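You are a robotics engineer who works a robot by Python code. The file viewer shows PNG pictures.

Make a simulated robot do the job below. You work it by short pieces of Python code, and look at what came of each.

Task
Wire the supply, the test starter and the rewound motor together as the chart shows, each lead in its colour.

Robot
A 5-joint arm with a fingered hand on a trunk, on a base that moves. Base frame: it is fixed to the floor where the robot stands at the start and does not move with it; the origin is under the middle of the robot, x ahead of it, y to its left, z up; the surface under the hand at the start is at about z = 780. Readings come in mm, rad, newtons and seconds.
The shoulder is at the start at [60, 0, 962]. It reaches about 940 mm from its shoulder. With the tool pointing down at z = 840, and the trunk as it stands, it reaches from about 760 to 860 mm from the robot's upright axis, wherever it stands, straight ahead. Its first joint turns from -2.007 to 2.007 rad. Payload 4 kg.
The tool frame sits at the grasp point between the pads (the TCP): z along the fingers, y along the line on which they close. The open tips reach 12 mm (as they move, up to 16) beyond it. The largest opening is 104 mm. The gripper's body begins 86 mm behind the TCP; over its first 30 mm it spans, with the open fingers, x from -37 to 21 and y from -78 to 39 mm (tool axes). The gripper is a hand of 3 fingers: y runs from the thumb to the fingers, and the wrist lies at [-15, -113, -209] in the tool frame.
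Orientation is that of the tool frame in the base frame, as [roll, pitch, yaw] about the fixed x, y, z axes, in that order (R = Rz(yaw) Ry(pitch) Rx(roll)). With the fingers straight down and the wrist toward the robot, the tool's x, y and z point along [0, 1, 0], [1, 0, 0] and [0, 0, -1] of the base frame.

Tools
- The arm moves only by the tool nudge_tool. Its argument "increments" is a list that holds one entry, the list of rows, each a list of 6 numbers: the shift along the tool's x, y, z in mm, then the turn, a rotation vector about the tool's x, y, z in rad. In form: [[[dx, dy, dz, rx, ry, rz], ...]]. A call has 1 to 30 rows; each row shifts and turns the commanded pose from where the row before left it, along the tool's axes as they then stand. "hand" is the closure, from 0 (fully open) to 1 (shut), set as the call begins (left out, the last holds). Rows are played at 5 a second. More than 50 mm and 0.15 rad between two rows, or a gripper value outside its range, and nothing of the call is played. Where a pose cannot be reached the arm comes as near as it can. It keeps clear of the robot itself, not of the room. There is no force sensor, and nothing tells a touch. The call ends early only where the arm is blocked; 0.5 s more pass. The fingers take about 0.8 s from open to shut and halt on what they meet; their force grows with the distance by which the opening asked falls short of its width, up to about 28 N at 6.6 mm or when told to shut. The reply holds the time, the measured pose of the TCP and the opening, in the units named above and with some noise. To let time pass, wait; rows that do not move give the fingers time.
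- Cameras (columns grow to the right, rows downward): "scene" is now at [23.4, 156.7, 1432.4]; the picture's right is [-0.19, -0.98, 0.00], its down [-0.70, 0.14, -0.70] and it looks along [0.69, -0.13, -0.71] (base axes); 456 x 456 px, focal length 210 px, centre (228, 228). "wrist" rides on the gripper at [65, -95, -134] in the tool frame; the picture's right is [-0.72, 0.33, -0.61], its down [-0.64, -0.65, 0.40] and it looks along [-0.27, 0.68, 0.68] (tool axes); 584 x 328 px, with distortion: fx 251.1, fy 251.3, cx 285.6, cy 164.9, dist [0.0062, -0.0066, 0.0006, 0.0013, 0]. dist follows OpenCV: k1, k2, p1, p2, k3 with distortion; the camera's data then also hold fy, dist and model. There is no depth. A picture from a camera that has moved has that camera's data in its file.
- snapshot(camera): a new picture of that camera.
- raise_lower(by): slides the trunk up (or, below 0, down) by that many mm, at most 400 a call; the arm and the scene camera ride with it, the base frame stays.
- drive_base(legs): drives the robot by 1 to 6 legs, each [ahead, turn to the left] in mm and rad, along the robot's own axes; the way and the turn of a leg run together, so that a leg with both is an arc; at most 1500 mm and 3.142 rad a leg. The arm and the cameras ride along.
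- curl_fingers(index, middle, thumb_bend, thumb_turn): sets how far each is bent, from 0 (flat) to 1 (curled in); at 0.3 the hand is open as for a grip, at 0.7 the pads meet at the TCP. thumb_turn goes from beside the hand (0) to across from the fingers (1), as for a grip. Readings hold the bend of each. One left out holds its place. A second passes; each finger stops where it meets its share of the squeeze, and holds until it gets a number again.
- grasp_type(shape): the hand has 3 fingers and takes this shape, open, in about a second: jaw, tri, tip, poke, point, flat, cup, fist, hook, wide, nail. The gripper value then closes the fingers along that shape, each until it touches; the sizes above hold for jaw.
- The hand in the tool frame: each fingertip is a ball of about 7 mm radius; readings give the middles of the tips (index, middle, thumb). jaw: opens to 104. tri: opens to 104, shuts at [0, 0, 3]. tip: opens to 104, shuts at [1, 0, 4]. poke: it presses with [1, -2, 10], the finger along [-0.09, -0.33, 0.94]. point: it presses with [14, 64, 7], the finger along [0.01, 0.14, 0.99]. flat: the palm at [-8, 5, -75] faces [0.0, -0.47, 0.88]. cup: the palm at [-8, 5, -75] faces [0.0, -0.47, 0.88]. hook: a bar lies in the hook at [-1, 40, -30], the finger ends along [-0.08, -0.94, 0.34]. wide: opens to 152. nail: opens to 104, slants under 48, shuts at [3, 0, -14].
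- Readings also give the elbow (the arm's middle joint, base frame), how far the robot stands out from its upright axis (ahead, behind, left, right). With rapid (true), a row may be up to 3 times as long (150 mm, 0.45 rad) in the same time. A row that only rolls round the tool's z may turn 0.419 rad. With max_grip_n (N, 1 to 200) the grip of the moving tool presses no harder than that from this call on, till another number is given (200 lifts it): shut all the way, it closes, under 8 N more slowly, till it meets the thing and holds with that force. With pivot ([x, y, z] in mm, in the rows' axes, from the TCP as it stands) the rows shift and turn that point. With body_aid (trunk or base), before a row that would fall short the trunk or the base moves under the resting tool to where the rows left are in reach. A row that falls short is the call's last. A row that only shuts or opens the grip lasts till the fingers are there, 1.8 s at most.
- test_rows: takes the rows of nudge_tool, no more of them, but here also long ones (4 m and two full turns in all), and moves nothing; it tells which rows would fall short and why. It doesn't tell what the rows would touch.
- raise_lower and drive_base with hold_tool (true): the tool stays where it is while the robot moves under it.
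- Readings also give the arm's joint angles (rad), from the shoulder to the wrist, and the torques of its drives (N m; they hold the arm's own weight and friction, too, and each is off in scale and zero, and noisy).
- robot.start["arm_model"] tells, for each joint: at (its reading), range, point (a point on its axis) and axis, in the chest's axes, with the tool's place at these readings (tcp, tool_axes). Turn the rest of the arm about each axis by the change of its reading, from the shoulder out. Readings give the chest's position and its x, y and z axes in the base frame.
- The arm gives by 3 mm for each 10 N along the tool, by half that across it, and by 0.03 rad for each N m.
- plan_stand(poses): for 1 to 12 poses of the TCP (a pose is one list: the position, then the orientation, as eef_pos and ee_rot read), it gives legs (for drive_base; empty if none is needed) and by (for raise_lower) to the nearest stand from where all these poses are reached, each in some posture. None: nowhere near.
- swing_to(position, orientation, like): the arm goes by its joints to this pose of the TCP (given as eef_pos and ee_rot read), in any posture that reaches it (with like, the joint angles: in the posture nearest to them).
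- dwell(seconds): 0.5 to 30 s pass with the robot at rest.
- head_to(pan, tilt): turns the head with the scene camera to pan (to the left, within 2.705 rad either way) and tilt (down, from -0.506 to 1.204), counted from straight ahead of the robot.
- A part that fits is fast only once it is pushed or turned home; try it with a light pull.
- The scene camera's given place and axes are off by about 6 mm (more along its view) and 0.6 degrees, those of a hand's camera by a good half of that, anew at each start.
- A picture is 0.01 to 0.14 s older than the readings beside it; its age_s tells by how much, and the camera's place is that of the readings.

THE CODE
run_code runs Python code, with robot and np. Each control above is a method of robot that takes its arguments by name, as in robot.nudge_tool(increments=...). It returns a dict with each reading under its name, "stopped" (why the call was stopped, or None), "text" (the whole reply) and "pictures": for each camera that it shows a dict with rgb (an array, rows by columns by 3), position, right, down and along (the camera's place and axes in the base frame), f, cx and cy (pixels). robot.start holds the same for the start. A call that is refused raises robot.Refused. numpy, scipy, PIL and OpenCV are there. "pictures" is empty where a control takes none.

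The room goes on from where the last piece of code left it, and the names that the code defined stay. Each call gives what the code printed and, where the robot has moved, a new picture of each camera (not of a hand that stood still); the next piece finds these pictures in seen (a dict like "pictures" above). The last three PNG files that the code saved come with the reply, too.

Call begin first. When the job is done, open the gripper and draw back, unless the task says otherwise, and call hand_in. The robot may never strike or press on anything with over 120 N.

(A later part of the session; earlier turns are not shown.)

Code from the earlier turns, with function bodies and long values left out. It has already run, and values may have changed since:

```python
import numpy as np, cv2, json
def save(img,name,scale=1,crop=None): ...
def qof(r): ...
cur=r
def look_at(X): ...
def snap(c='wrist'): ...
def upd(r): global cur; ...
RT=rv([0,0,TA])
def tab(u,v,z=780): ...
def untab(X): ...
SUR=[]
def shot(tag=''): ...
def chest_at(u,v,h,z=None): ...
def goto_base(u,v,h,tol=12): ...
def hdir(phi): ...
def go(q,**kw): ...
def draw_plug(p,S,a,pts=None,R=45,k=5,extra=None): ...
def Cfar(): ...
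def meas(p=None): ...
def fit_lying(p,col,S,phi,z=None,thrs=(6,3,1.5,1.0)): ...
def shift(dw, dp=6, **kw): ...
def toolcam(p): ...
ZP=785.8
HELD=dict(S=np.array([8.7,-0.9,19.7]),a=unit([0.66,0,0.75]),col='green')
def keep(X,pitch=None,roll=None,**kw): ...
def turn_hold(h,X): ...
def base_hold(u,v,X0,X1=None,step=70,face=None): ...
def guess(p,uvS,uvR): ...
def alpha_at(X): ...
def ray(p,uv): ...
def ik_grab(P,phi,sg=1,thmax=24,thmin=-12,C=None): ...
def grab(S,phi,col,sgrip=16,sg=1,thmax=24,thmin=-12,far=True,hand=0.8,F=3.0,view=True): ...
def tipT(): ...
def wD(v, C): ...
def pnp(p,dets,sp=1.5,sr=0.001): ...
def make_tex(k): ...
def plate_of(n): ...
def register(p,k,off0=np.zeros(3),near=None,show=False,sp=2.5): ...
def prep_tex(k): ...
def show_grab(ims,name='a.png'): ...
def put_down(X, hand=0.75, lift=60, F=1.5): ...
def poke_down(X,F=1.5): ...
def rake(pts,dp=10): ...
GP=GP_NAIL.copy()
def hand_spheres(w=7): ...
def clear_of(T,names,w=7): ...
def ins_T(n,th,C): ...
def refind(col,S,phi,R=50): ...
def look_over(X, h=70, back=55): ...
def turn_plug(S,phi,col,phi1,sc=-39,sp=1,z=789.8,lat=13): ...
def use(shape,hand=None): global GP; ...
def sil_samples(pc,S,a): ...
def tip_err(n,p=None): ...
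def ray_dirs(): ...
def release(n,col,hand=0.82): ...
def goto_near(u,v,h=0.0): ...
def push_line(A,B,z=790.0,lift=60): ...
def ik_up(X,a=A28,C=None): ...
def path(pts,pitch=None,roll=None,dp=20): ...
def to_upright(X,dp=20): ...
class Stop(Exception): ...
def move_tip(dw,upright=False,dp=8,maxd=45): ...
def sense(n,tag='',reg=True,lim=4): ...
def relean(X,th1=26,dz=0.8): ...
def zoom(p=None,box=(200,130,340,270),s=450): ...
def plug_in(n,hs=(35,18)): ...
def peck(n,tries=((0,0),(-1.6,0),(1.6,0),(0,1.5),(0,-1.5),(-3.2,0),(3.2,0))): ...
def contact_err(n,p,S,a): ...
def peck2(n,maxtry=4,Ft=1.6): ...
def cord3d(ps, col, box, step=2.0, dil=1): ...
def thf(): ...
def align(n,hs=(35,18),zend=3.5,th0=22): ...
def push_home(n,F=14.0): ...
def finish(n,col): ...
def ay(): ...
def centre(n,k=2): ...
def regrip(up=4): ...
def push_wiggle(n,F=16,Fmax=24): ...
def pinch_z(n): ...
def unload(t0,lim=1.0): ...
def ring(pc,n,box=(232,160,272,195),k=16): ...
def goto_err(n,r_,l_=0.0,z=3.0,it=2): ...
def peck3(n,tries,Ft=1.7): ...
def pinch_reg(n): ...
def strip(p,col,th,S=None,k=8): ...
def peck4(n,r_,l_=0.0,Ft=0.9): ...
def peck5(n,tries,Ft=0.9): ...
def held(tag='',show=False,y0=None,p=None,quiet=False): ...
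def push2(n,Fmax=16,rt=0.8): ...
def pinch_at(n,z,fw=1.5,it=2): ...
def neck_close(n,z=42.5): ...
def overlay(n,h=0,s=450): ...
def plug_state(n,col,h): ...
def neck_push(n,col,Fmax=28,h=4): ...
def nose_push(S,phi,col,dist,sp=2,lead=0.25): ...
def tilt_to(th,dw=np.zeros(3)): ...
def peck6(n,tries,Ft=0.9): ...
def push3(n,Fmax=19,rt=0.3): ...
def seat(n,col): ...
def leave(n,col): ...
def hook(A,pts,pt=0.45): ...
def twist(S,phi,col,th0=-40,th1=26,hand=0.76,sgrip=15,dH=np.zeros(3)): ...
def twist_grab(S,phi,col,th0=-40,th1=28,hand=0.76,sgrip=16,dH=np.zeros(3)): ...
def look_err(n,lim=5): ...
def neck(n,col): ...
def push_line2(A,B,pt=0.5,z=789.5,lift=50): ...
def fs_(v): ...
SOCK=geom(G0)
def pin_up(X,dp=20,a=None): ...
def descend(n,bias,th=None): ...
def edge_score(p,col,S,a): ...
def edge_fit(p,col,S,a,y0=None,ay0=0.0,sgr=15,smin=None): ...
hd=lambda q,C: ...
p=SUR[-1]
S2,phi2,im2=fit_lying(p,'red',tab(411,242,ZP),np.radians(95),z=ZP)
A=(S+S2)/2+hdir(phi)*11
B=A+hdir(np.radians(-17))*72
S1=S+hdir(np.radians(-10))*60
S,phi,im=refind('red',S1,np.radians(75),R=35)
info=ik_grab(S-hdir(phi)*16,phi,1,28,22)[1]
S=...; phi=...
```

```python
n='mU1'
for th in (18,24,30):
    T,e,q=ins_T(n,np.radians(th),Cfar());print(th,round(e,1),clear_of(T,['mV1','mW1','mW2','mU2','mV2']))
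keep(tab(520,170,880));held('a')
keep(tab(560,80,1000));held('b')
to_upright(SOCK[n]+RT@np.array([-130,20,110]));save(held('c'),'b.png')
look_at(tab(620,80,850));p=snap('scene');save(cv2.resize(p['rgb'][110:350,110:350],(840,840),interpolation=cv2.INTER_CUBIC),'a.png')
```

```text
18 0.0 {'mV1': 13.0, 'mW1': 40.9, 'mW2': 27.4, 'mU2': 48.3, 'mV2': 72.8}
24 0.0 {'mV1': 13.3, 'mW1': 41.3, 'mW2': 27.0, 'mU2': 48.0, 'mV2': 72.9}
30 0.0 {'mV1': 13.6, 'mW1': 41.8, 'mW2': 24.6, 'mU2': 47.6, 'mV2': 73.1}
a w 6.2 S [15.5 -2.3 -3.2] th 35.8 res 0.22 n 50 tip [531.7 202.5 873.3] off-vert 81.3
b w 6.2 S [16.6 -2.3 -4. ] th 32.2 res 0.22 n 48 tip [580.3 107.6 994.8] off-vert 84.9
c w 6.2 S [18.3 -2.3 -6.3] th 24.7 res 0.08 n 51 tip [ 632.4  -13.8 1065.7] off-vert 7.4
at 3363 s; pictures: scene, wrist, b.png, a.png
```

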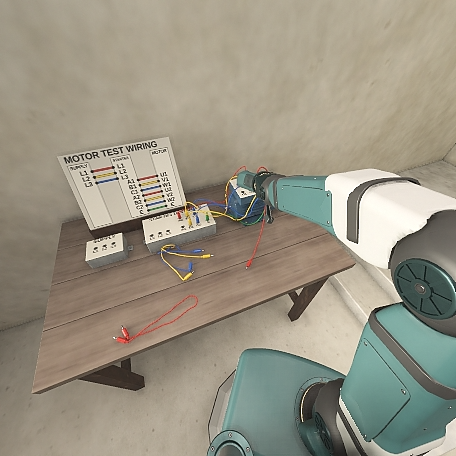

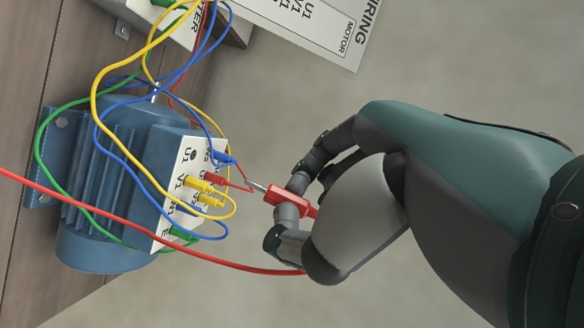

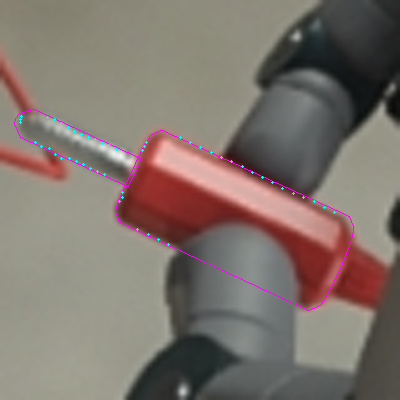

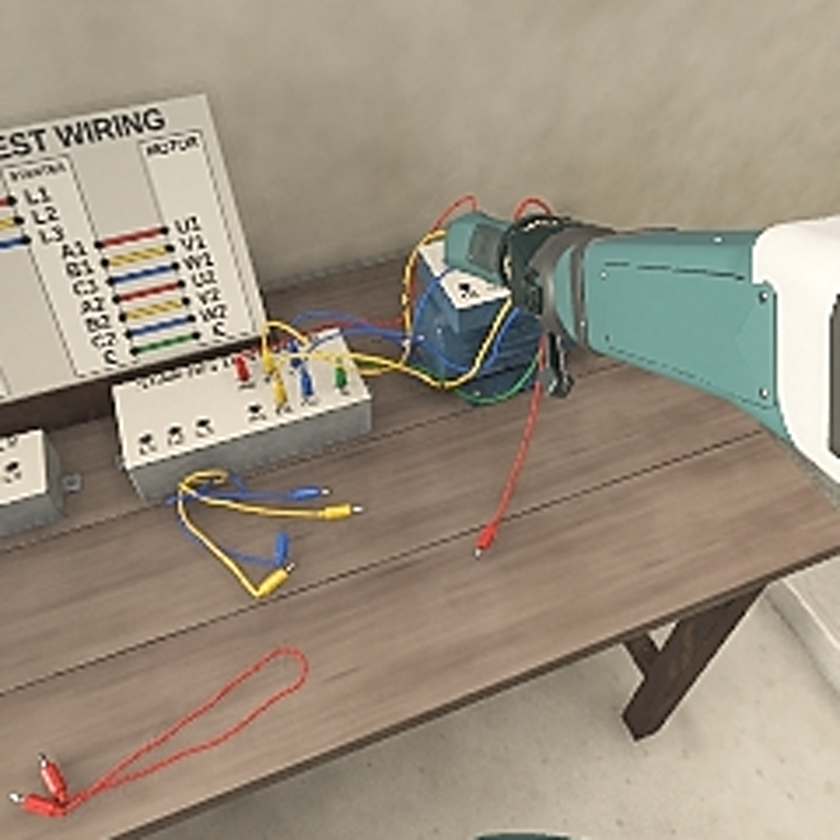

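```python
def held2(tag='',p=None):
    p=p or shot(tag);S0,a0=HELD['S'],HELD['a'];th=np.arctan2(a0[2],a0[0]);Pv=S0-15*a0;c=[]
    for dt in (0,-0.05,-0.1,0.05):
        a1=np.array([np.cos(th+dt),0,np.sin(th+dt)]);r=_ef2(p,HELD['col'],Pv+15*a1,a1,y0=HELD['y0'])
        if r[4]>20 and np.linalg.norm(r[0]-15*r[1]-Pv)<2.0: c.append((edge_score(p,HELD['col'],r[0],r[1]),r))
    if not c: print('held2: no fit');return None
    r=max(c,key=lambda x:x[0])[1];HELD.update(S=r[0],a=r[1],im=r[2],p=p)
    print(tag,'w',p['r']['width'],'S',r[0].round(1),'th %.1f res %.2f n %d'%(thf(),r[3],r[4]));return r[2]
def sense(n,tag='',reg=True,lim=4):
    upd(robot.dwell(seconds=0.5));p=shot(tag)
    if not HELD.get('freeze') and held2(tag,p) is None: raise Stop('no fit')
    g=register(p,plate_of(n),near=SOCK[n],off0=HELD.get('off',np.zeros(3))) if reg else None
    if g is not None and g['cc']>0.7 and np.linalg.norm(g['off'])<6: T=g['T'];HELD['off']=g['off']*0.7;info='cc %.2f n %d off %s'%(g['cc'],g['n'],untab(g['off']))
    else: T=meas(p);T[:3,3]+=HELD.get('off',np.zeros(3));info='no reg'
    e=(T@np.r_[tipT(),1])[:3]-SOCK[n];HELD['T']=T
    print('   err',untab(e),info);return e
to_upright(SOCK[n]+RT@np.array([-60,10,85]));held2('d')
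to_upright(SOCK[n]+[0,0,60]);HELD['off']=np.zeros(3);HELD['freeze']=False
sense(n,'60');descend(n,1.5);save(np.hstack([zoom(),cv2.resize(HELD['im'],(450,450))]),'a.png');print(cur['fingertips'])
```

```text
d w 6.2 S [18.3 -2.3 -6.4] th 24.0 res 0.10 n 47
60 w 6.2 S [18.3 -2.3 -6.5] th 23.7 res 0.09 n 48
   err [-1.097  0.472 58.683] cc 0.95 n 8040 off [-0.66   0.197 -0.293]
35 w 6.2 S [18.4 -2.3 -6.4] th 23.8 res 0.09 n 47
   err [ 1.388  0.004 34.746] cc 0.94 n 5942 off [-0.609  0.32  -0.633]
13 w 6.2 S [19.1 -2.3 -8.8] th 14.0 res 0.22 n 47
   err [-1.726  3.063 13.008] cc 0.91 n 3290 off [-0.521  1.115  0.238]
ay -0.07
[[5.2, 8.4, -14.1], [-9.5, -2.8, -58.2], [3.9, -13.0, -14.8]]
at 3374 s; pictures: scene, wrist, b.png, a.png
```

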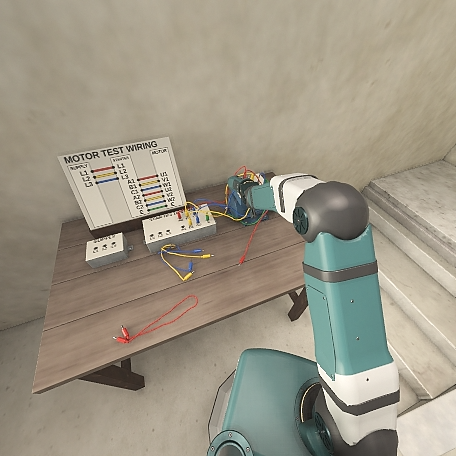

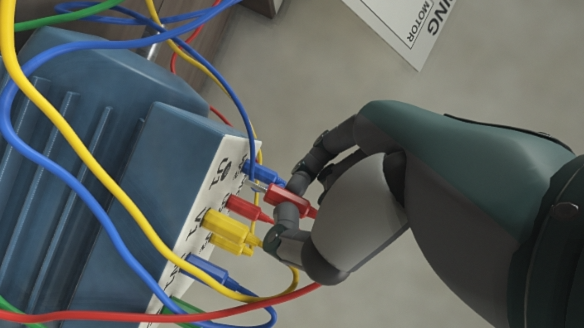

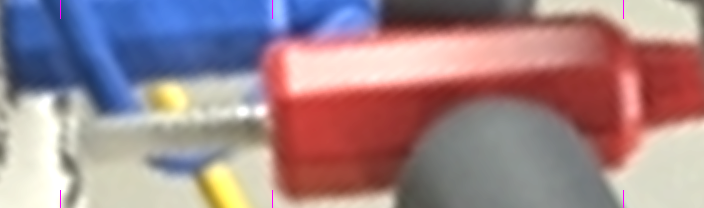

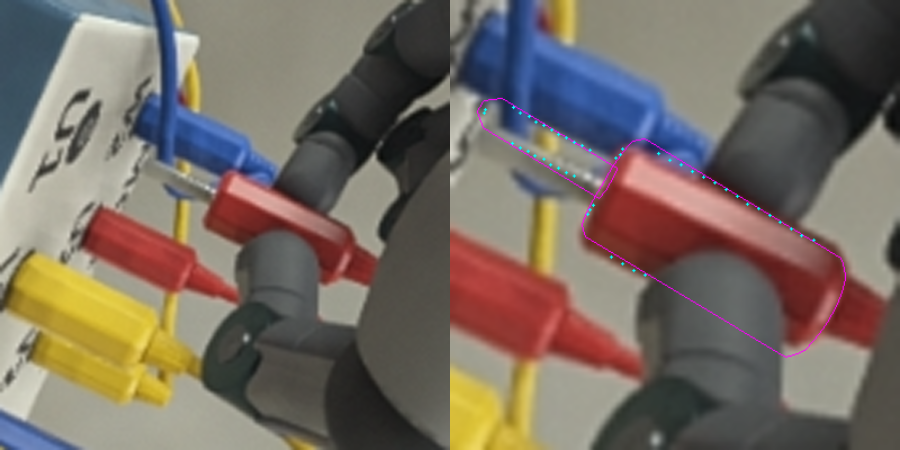

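```python
th=np.radians(23.8);HELD.update(S=np.array([18.4,-2.3,-6.4]),a=np.array([np.cos(th),0,np.sin(th)]),freeze=True)
e,p=look_err(n);print(untab(e));pc=toolcam(p)
save(np.hstack([cv2.resize(draw_plug(pc,HELD['S'],HELD['a'],k=8,R=40),(600,600)),zoom(p,(205,130,325,250),600)]),'a.png')
```

```text
[ 2.083 -0.985 12.488]
at 3378 s; pictures: scene, wrist, a.png
```

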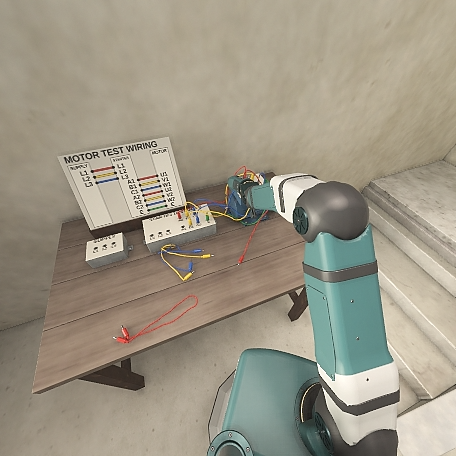

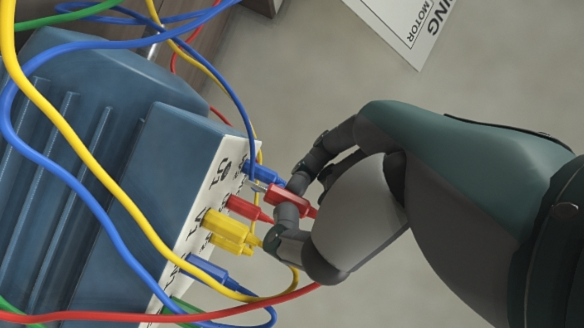

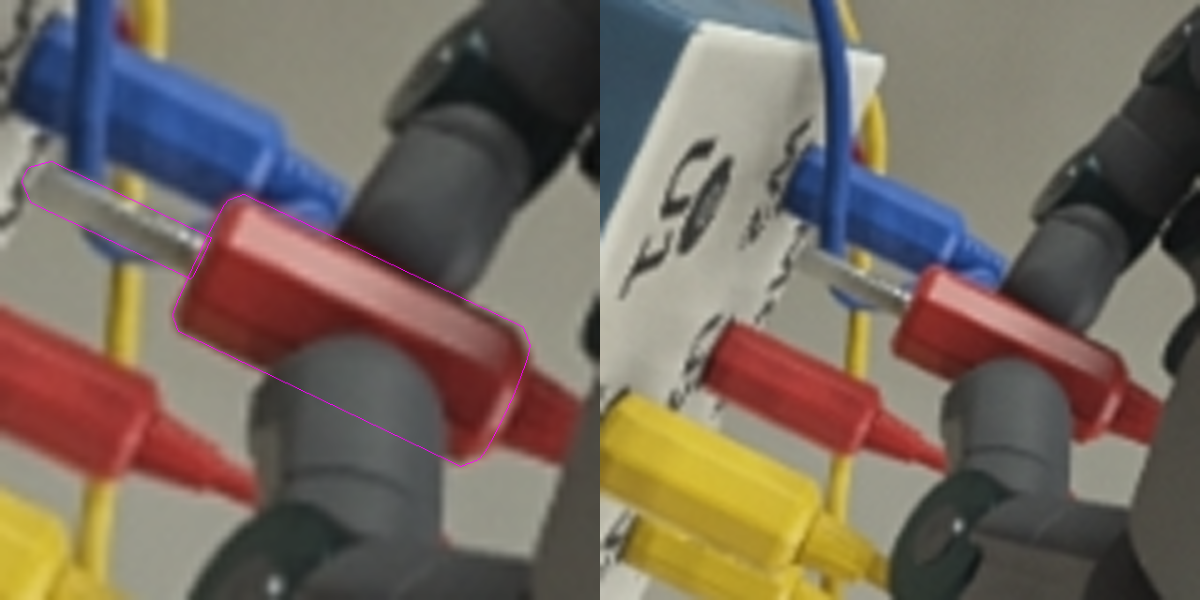

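```python
st,ims=peck6(n,[1.5,3.2,-0.2]);print(st);save(np.hstack(ims),'a.png')
```

```text
1.5 blk pre 1.5 -0.6 2.0 | 2.0/0.0 0.2/-0.1 0.4/-0.2 -1.1/-0.1 -0.9/0.1 -1.2/1.7 | kin 2.3 1.3 img 0.7 0.6 z -1.4 dS [-0.3 -0.  -0.5] 6.3 ay -0.04 th 24
3.2 blk pre 2.8 0.1 2.3 | 1.2/0.2 1.2/0.0 -0.4/-0.2 -0.5/0.2 -1.3/0.9 | kin 4.5 0.6 img 2.6 0.3 z -1.1 dS [ 0.2 -0.  -1.4] 6.1 ay -0.03 th 24
-0.2 in pre -0.8 0.0 1.3 | -1.4/0.1 -1.5/0.2 -1.7/-0.1 -2.5/0.1 -2.5/0.4 -3.7/0.2 -5.9/1.0 | kin 0.6 1.1 img 0.6 0.4 z -4.1 dS [-0.7  0.   0.3] 6.3 ay -0.02 th 24
in
at 3410 s; pictures: scene, wrist, a.png
```

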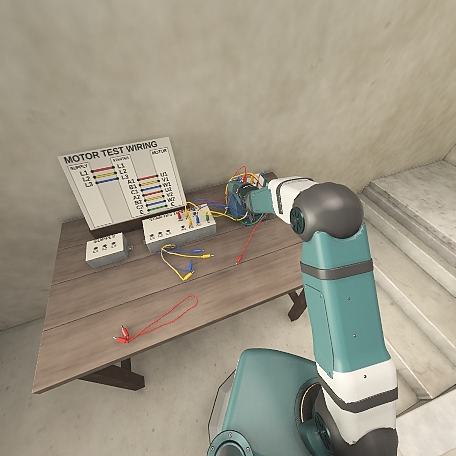

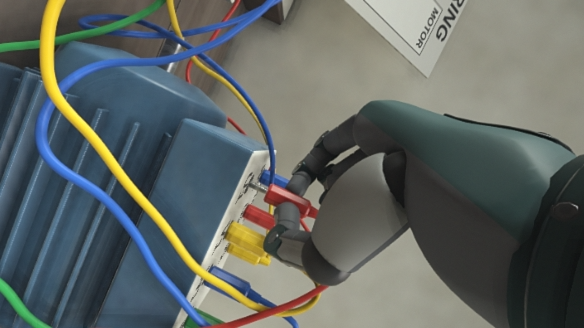

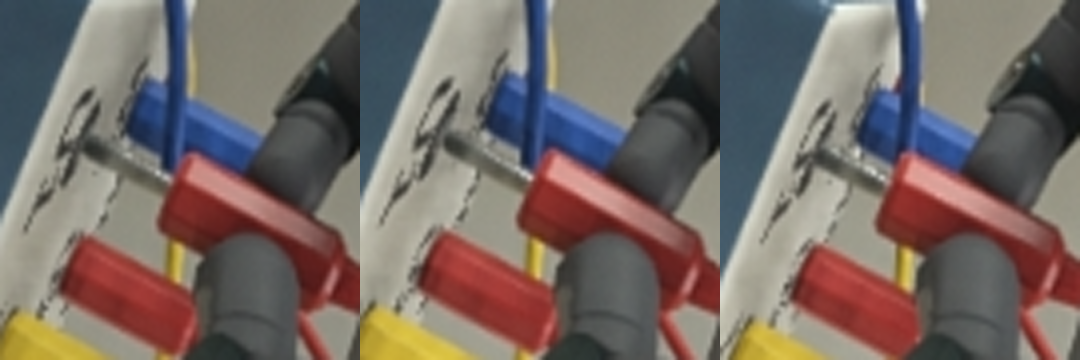

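```python
r_=seat(n,'red');print(r_)
```

```text
push -5.3/2.5 -5.8/1.9 -7.6/4.1 -8.9/2.9 -9.5/2.9 -11.5/3.5 -11.6/4.2 -11.4/5.5 -12.8/7.3 -12.9/7.6 -13.0/8.7 -13.7/10.1 -16.9/7.8 -17.1/8.2 -18.1/8.1 -18.3/10.8 -18.1/12.5 -17.6/14.2 ray 0.3 lat 0.6 snap True
back -17.5/12.0 -17.3/8.5 -17.1/6.7 -16.9/2.6 -16.7/1.2 -16.6/0.3 -16.9/-0.9 -16.8/-2.6
  pinch [ 0.7 -0.4 18.9]
  pinch [ 2.1 -1.8 41.6]
top 30.25 lat 0.25
(True, np.float64(30.25))
at 3427 s; pictures: scene, wrist, a.png
```

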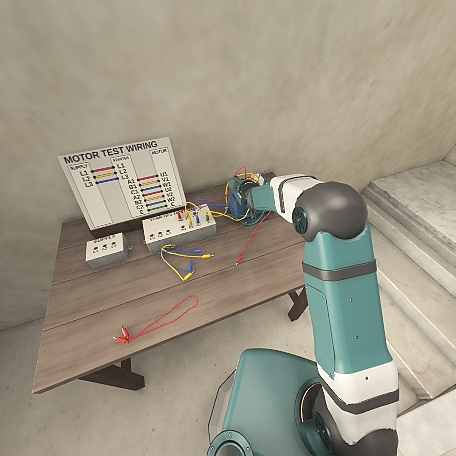

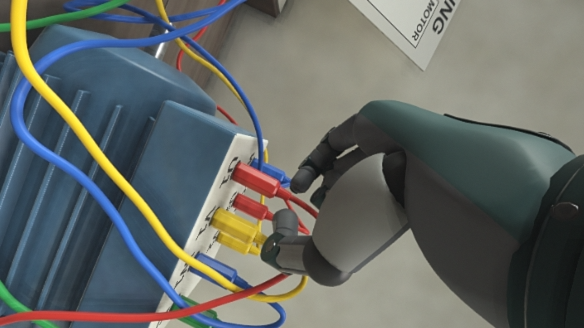

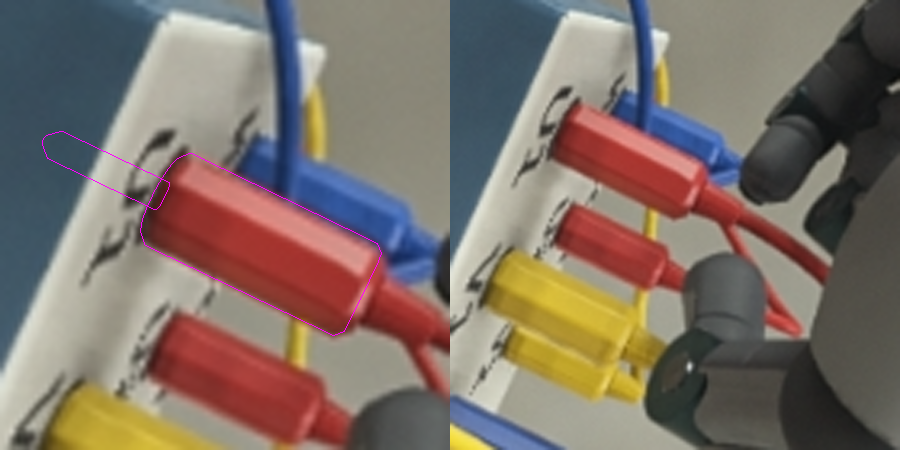

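```python
leave(n,'red');HELD['freeze']=False
shift(RT@np.array([-50,60,30]),dp=20);save(shot()['rgb'],'b.png',scale=1.5)
keep(tab(580,130,1050))
S=tab(530,70,ZP);look_over(S,h=170);look_over(S,h=110)
S,phi,im=refind('red',S,np.radians(130),R=80);save(im,'a.png');print(untab(S),np.degrees(phi),np.degrees(alpha_at(S)))
```

```text
plug red [566.315  59.174 785.8  ] phi 131.7 len 34.4 wid 13.1
fit red [555.481  71.528 785.8  ] phi 131.1 n 107 rms 0.20
[555.481  71.528 785.8  ] 131.11080214290908 -2.6191609973157925
at 3437 s; pictures: scene, wrist, b.png, a.png
```

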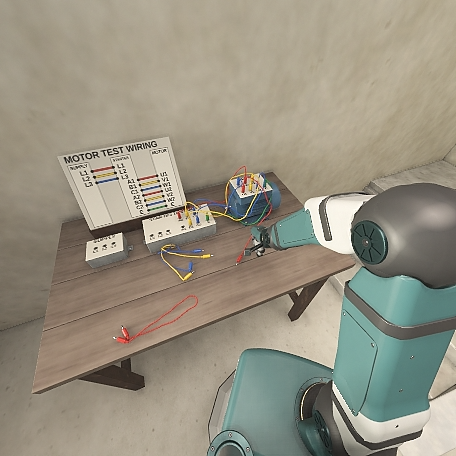

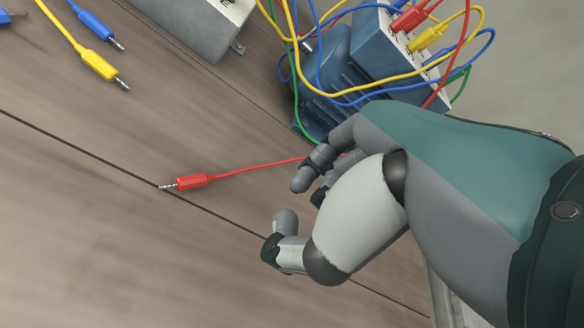

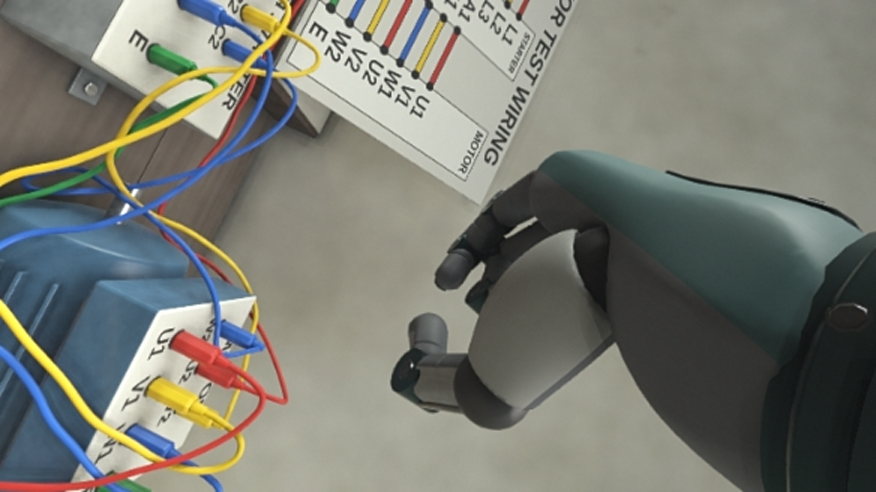

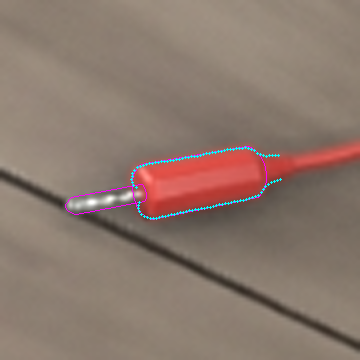

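```python
twist_grab(S,phi,'red',th0=-44,th1=28,dH=RT@np.array([25,0,0]))
```

```text
skew -0.8145677526050291 [-0.656  0.753  2.236 -0.806 -1.014]
fit red [557.152  73.352 785.8  ] phi 130.8 n 138 rms 0.21
touch z 787.1 F 3.2
w 8.1
w 5.6 z 788.7511129750117 [[3.6, 5.3, -14.4], [-8.0, -2.9, -54.1], [3.5, -15.9, -15.5]]
w 0.0 [[4.8, 5.6, -12.4], [-9.6, -1.8, -59.2], [2.0, -13.4, -13.6]]
got w 0.0 S [16.7 -2.3 -1.9] th 28.2 res 0.17 n 49 tip [641.9  91.3 800.8] off-vert 89.9
at 3461 s; pictures: scene, wrist, b.png
```

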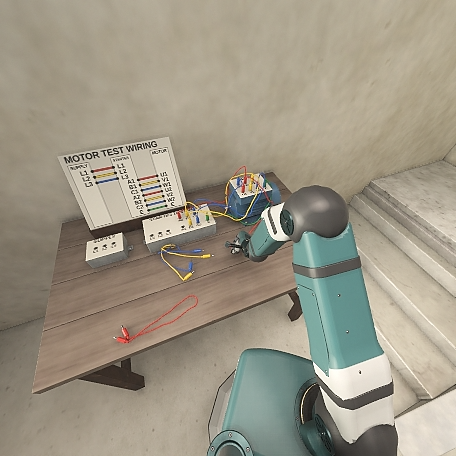

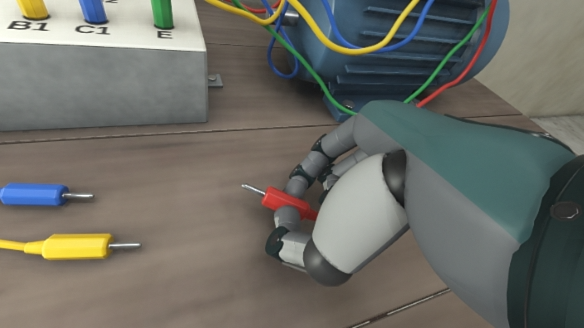

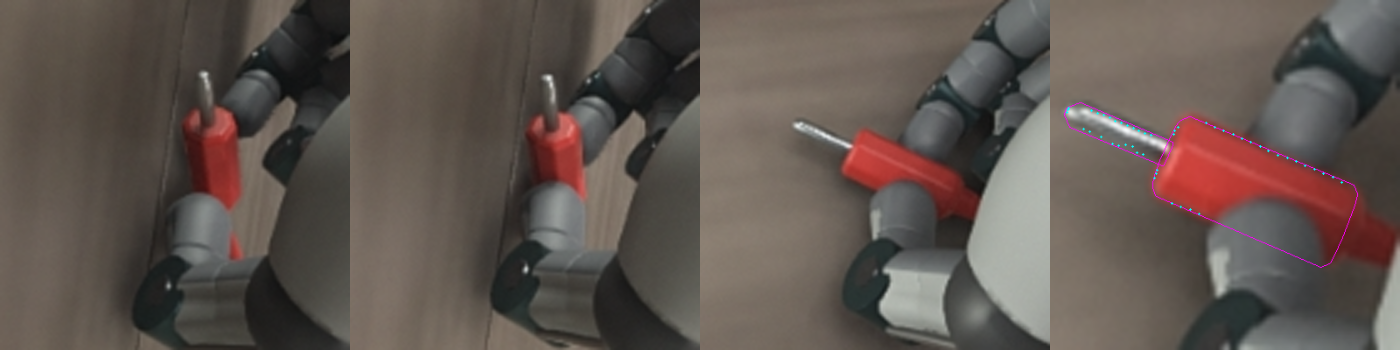

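```python
T=meas();X=(T@np.r_[GP,1])[:3];Sx=(T@np.r_[HELD['S'],1])[:3];aw=untab(T[:3,:3]@HELD['a']);phi=np.arctan2(aw[1],aw[0]);print(untab(X),np.degrees(phi))
put_down(X,hand=0.65,lift=45)
look_over(Sx-hdir(phi)*15,h=70)
S,phi,im=refind('red',np.r_[Sx[:2],ZP],phi);save(im,'a.png');print(untab(S),np.degrees(phi),np.degrees(alpha_at(S)),ik_grab(S-hdir(phi)*16,phi,1,28,22)[1])
```

```text
[621.317  62.413 805.104] 51.61211311367877
touch z 788.7 F 1.7
plug red [621.493  64.01  785.8  ] phi 55.0 len 34.7 wid 13.7
fit red [630.407  77.002 785.8  ] phi 55.3 n 131 rms 0.19
[630.407  77.002 785.8  ] 55.27274073365617 -1.7359021380480022 {'th': np.float64(24.2), 'skew': np.float64(0.0), 'err': np.float64(0.0)}
at 3469 s; pictures: scene, wrist, a.png
```

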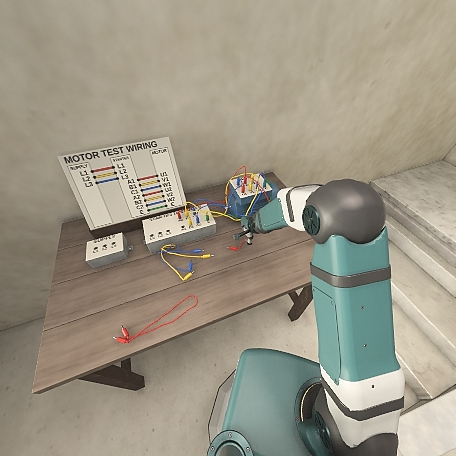

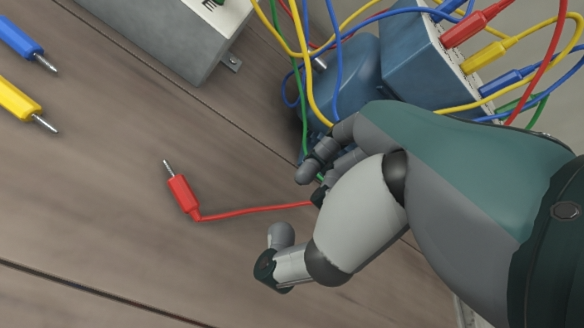

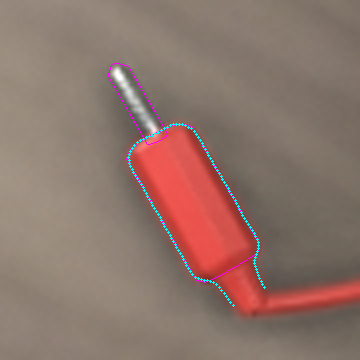

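```python
S,phi,ims=grab(S,phi,'red',thmin=22,thmax=28,hand=0.78,far=False);show_grab(ims);print(ay(),thf())
```

```text
fit red [630.733  78.282 785.8  ] phi 54.6 n 135 rms 0.20
{'th': np.float64(25.1), 'skew': np.float64(0.0), 'err': np.float64(0.0)}
touch z 788.6 F 4.3
w 8.6 6.5 [[3.3, 9.0, -14.2], [-8.8, -2.6, -58.0], [3.2, -12.8, -14.9]]
got w 6.5 S [16.9 -2.3 -5.3] th 27.1 res 0.14 n 44 tip [639.9  93.6 802.1] off-vert 88.3
-0.018729626389190585 27.140002419586242
at 3480 s; pictures: scene, wrist, a.png
```

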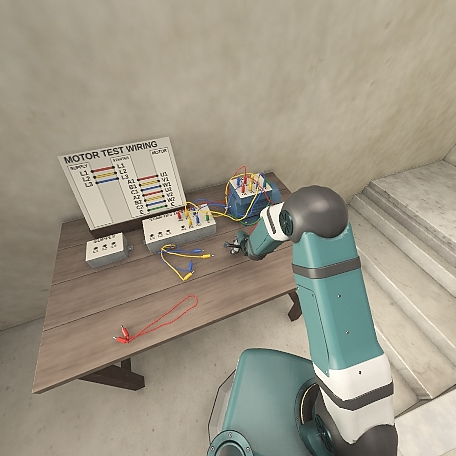

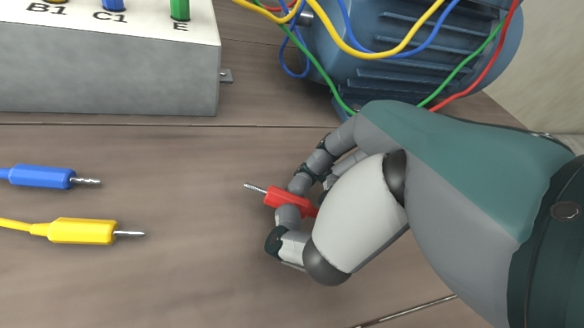

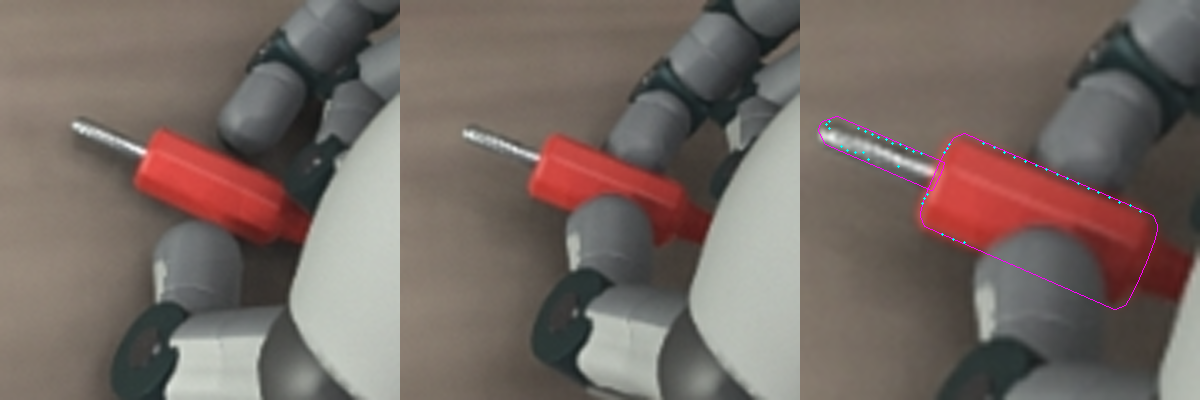

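```python
n='A1'
keep(tab(600,70,900));held2('a');X=tab(600,90,1000);keep(X);held2('b')
for b in [(5,134,-0.7),(5,134,0.8),(40,250,1.28),(50,330,1.3),(50,420,1.4)]:
    T,e,q=ins_T(n,np.radians(22),chest_at(*b));print(b,round(e,1),clear_of(T,['B1','C1','A2','B2']))
```

```text
a w 6.5 S [16.7 -2.3 -4. ] th 30.7 res 0.24 n 46
b w 6.4 S [16.6 -2.3 -4. ] th 30.6 res 0.17 n 44
(5, 134, -0.7) 0.0 {'B1': 3.5, 'C1': 30.4, 'A2': 39.9, 'B2': 53.1}
(5, 134, 0.8) 0.0 {'B1': 6.7, 'C1': 33.3, 'A2': 37.9, 'B2': 54.0}
(40, 250, 1.28) 0.0 {'B1': 11.2, 'C1': 38.4, 'A2': 33.3, 'B2': 52.1}
(50, 330, 1.3) 0.0 {'B1': 13.6, 'C1': 41.8, 'A2': 29.7, 'B2': 50.7}
(50, 420, 1.4) 0.0 {'B1': 15.9, 'C1': 45.4, 'A2': 26.1, 'B2': 49.1}
at 3483 s; pictures: scene, wrist
```

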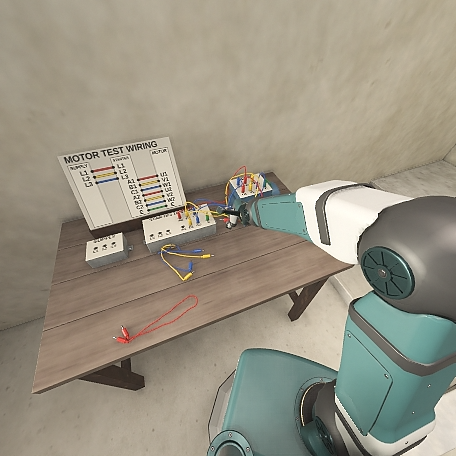

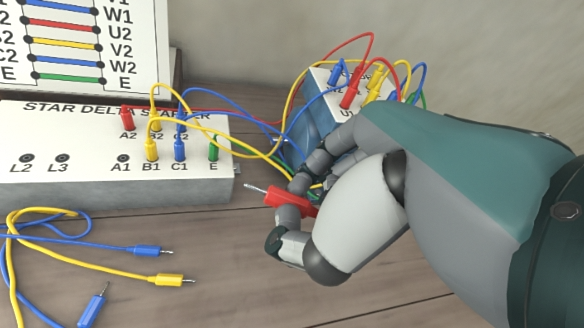

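```python
X=tab(610,130,1020);keep(X)
ok=base_hold(48,270,X,tab(620,170,1020));print(ok,cur['width'],qof(cur))
if ok:
    turn_hold(0.9,tab(620,170,1020));held2('c')
    to_upright(SOCK[n]+RT@np.array([-110,-20,150]));save(held2('d'),'b.png')
```

```text
heading 72.41256387797667 J1 max 82.32908999888394
base [ 53.281 274.04 ] 71.96349906843142
True 6.3 [1.59  0.264 1.96  0.159 0.569]
c w 6.3 S [16.7 -2.3 -6.4] th 26.1 res 0.28 n 44
d w 6.3 S [17.8 -2.3 -6.8] th 24.7 res 0.14 n 50
at 3538 s; pictures: scene, wrist, b.png
```

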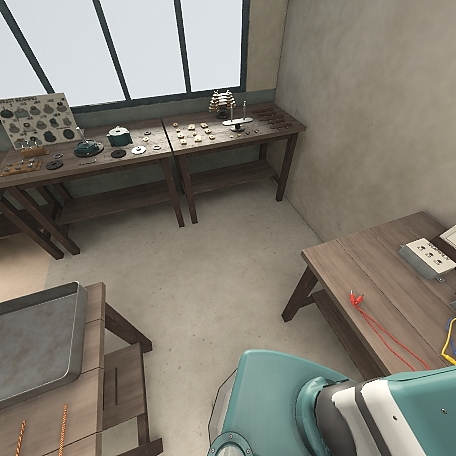

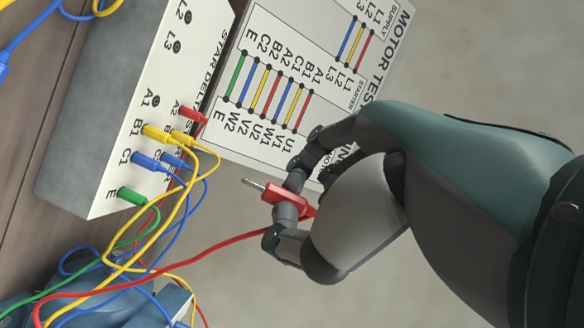

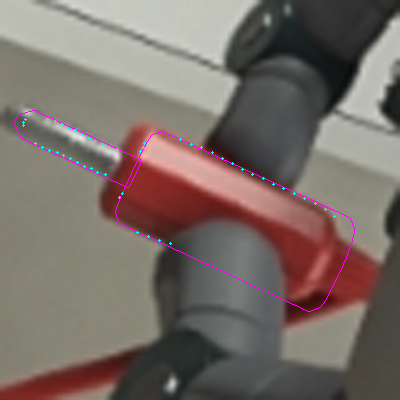

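```python
HELD['S']=HELD['S']+HELD['a']*2.2
im=held('e');print(cur['fingertips'],ay());s0,_=strip(SUR[-1],'red',thf(),HELD['S']);save(s0,'b.png');save(im,'a.png')
```

```text
e w 6.3 S [20.1 -2.3 -5.9] th 24.9 res 0.14 n 52 tip [658.9 220.9 996.1] off-vert 1.3
[[6.8, 9.6, -13.7], [-8.8, -2.6, -58.0], [5.0, -13.2, -14.8]] -0.09191953776740505
at 3538 s; pictures: b.png, a.png
```

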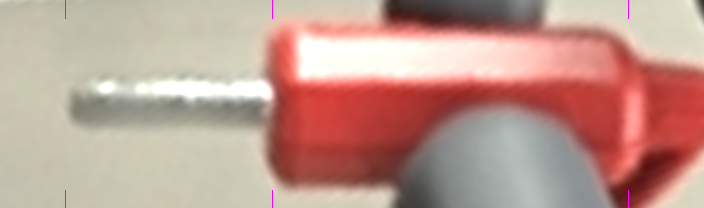

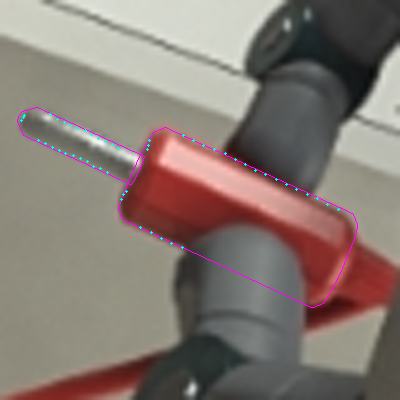

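```python
to_upright(SOCK[n]+RT@np.array([-55,0,95]));held2('f');print(cur['fingertips'])
to_upright(SOCK[n]+[0,0,60]);HELD['off']=np.zeros(3);HELD['freeze']=False
sense(n,'60');im1=HELD['im'];descend(n,1.0);save(np.hstack([zoom(),cv2.resize(im1,(450,450)),cv2.resize(HELD['im'],(450,450))]),'a.png');print(cur['fingertips'])
```

```text
f w 6.3 S [20.2 -2.3 -5.9] th 23.9 res 0.09 n 48
[[6.8, 9.6, -13.7], [-8.8, -2.6, -58.0], [5.0, -13.2, -14.8]]
60 w 6.3 S [20.2 -2.3 -5.9] th 23.6 res 0.13 n 49
   err [-0.554  0.129 57.642] cc 0.97 n 20407 off [-0.291 -0.4   -0.201]
35 w 6.3 S [20.3 -2.3 -5.9] th 23.2 res 0.16 n 50
   err [ 0.626  0.217 36.123] cc 0.95 n 15908 off [-0.421  0.261  0.338]
13 w 6.3 S [20.1 -2.3 -5.9] th 23.1 res 0.11 n 52
   err [ 1.39  -0.263 12.284] cc 0.92 n 10017 off [-0.246 -0.31  -0.321]
ay -0.09
[[6.8, 9.6, -13.7], [-8.8, -2.6, -58.0], [5.0, -13.2, -14.8]]
at 3544 s; pictures: scene, wrist, b.png, a.png
```

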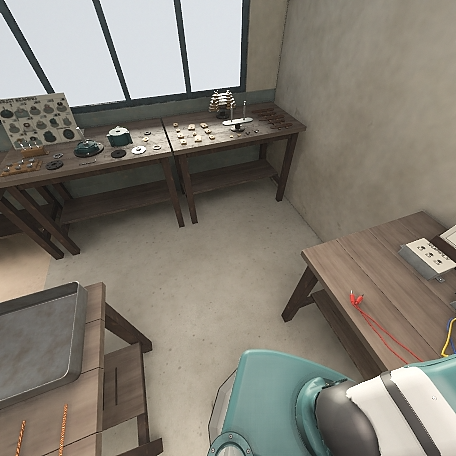

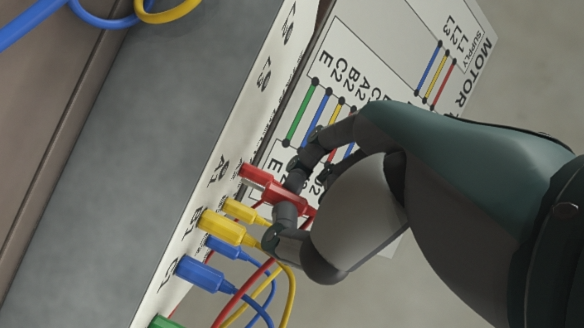

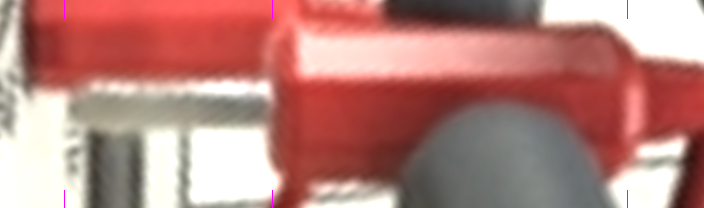

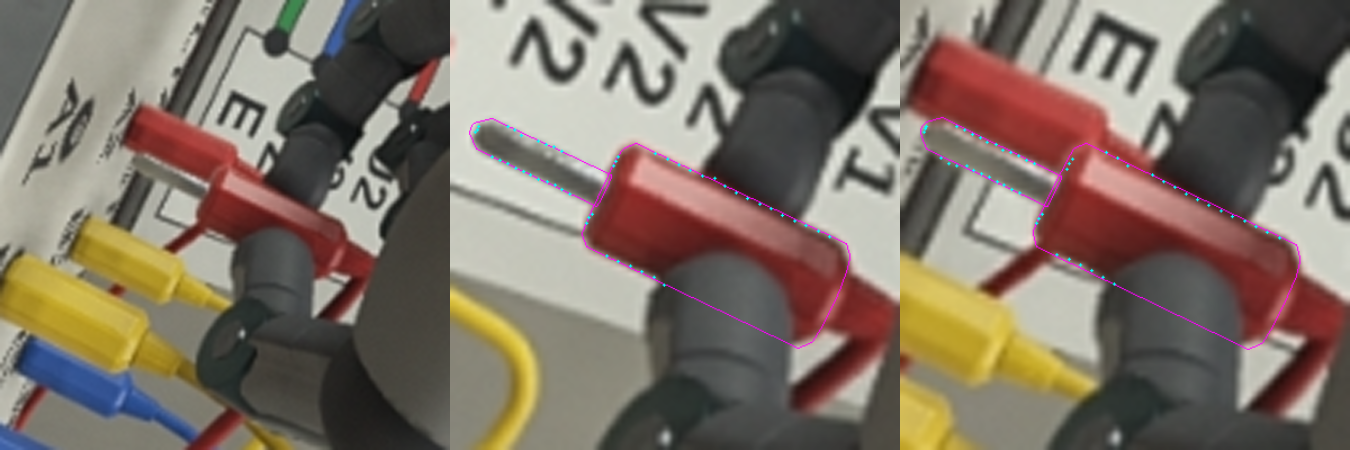

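```python
HELD['freeze']=True
st,ims=peck6(n,[0.3,2.0,-1.4]);print(st);save(np.hstack(ims),'a.png')
```

```text
0.3 blk pre 0.4 1.0 1.9 | 1.0/-0.2 1.2/-0.0 -0.0/-0.4 -0.8/1.1 | kin 0.1 -0.2 img 0.2 -0.1 z -1.0 dS [-0.3 -0.   0.2] 6.3 ay -0.09 th 23
2.0 blk pre 2.3 -0.4 0.8 | 0.1/0.2 -2.4/-0.2 -2.3/-0.1 -2.2/-0.1 -1.8/2.2 | kin 1.4 0.3 img 0.9 0.0 z -1.1 dS [-0.3 -0.   0.2] 6.3 ay -0.08 th 23
-1.4 blk pre -1.0 -0.2 0.8 | -2.4/-0.2 -2.9/-0.3 -2.8/0.0 -2.7/0.0 -4.3/0.2 -4.6/2.3 -4.3/4.1 | kin -1.4 0.4 img 0.6 -1.9 z -3.7 dS [-1.6  0.   2.7] 5.7 ay -0.12 th 23
maybe
at 3571 s; pictures: scene, wrist, a.png
```

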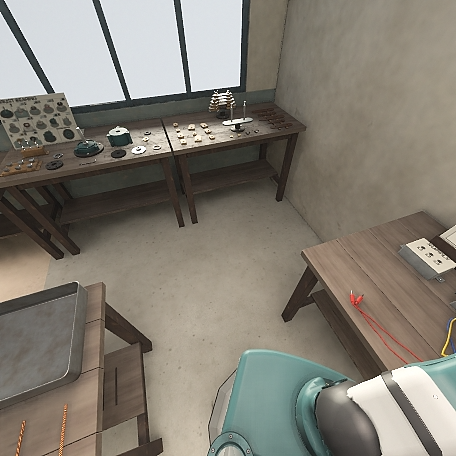

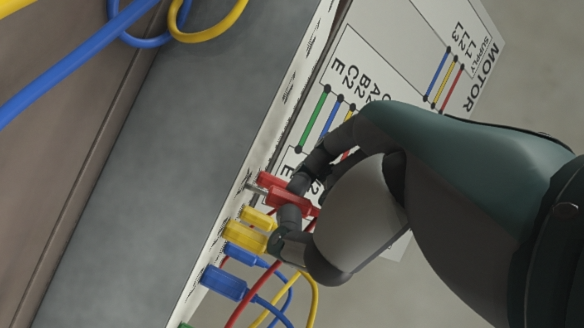

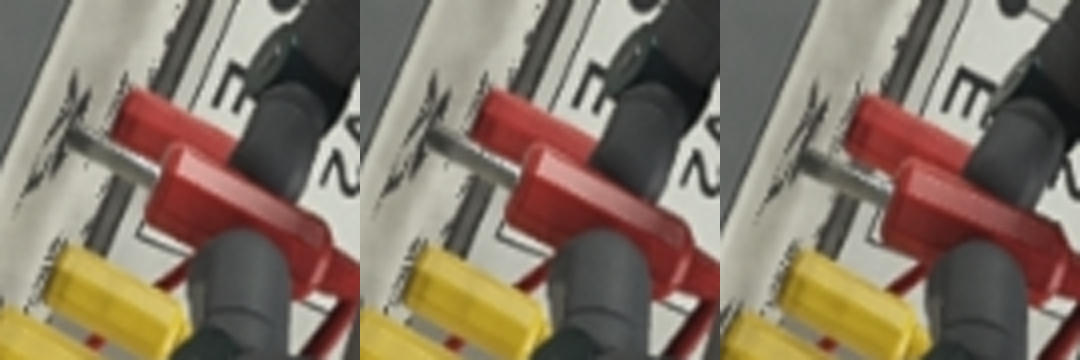

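```python
move_tip(np.array([0,0,14.]));HELD['freeze']=False;upd(robot.dwell(seconds=0.5))
im=held('g');print(cur['fingertips'],ay());s0,_=strip(SUR[-1],'red',thf(),HELD['S']);save(s0,'b.png');save(np.hstack([cv2.resize(im,(450,450)),zoom()]),'a.png')
```

```text
g w 5.6 S [17.3 -2.3 -5.6] th 25.2 res 0.05 n 48 tip [768.3 238.9 861.4] off-vert 2.1
[[3.4, 9.5, -12.6], [-8.8, -2.6, -58.0], [2.6, -12.9, -15.1]] -0.07977483675192891
at 3572 s; pictures: scene, wrist, b.png, a.png
```

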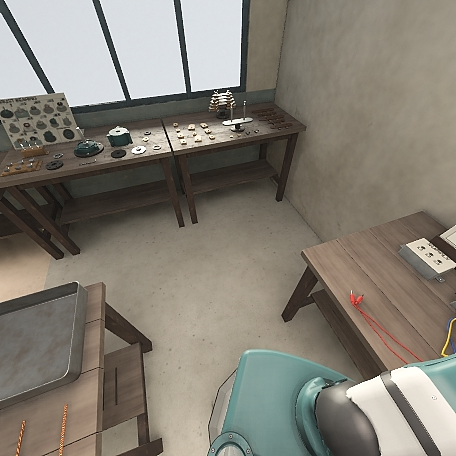

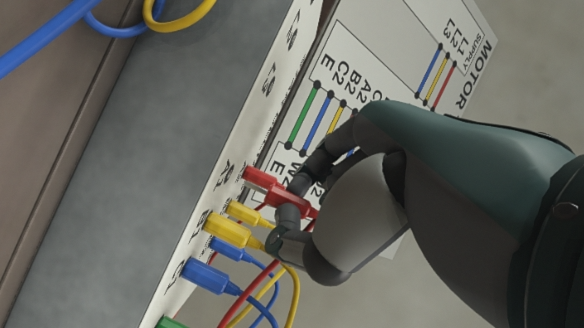

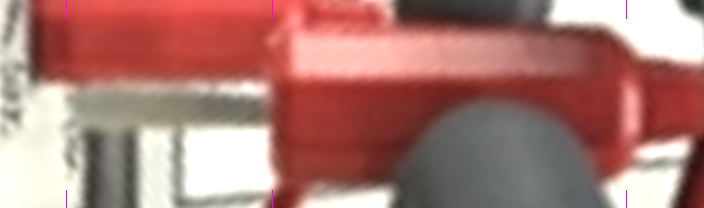

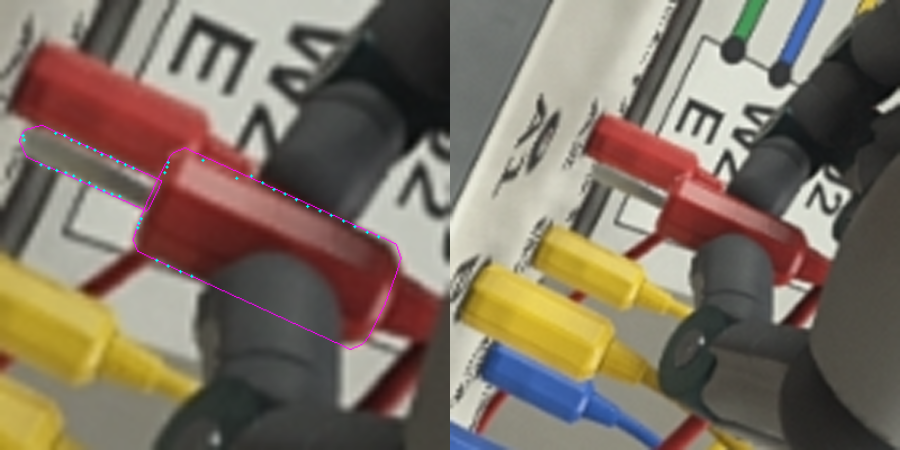

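```python
HELD['freeze']=True
st,ims=peck6(n,[3.4,-0.9]);print(st);save(np.hstack(ims),'a.png');print(cur['fingertips'])
```

```text
3.4 in pre 3.4 0.5 2.3 | -3.0/0.2 -3.0/0.1 -2.3/0.1 -3.4/-0.3 -3.4/-0.3 -4.5/0.4 -4.8/1.9 | kin 4.4 -0.2 img 3.1 -0.1 z -4.1 dS [-0.2  0.1 -0.9] 5.7 ay -0.10 th 25
in
[[4.3, 7.6, -13.9], [-8.8, -2.6, -58.0], [2.6, -12.9, -15.1]]
at 3582 s; pictures: scene, wrist, a.png
```

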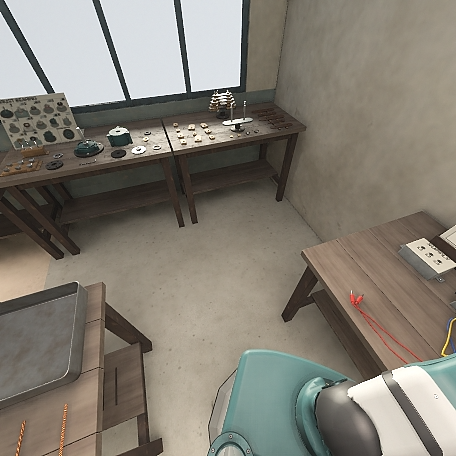

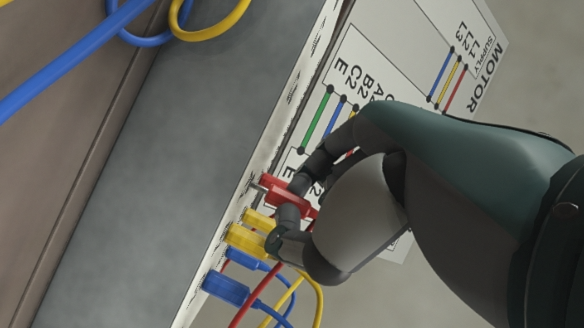

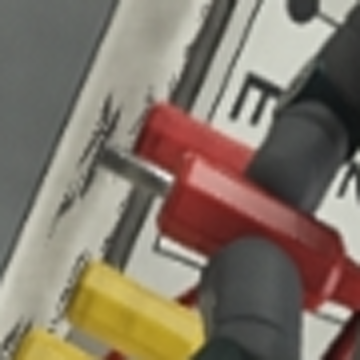

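```python
r_=seat(n,'red');print(r_)
```

```text
push -6.3/2.8 -6.6/4.0 -7.5/3.4 -10.6/3.8 -11.1/5.6 -11.3/6.3 -11.9/7.9 -11.9/10.0 -12.7/10.0 -14.0/11.0 -16.0/8.7 -17.8/8.2 -17.6/11.5 -17.7/13.3 ray 1.4 lat -0.5 snap True
back -17.7/11.3 -17.2/7.7 -17.2/2.5 -17.1/2.2 -16.8/0.6 -16.8/0.3 -16.5/-3.5
  pinch [-2.1  1.4 18.7]
  pinch [ 2.4 -1.8 42.1]
top 30.0 lat 4.25
(True, np.float64(30.0))
at 3597 s; pictures: scene, wrist, a.png
```

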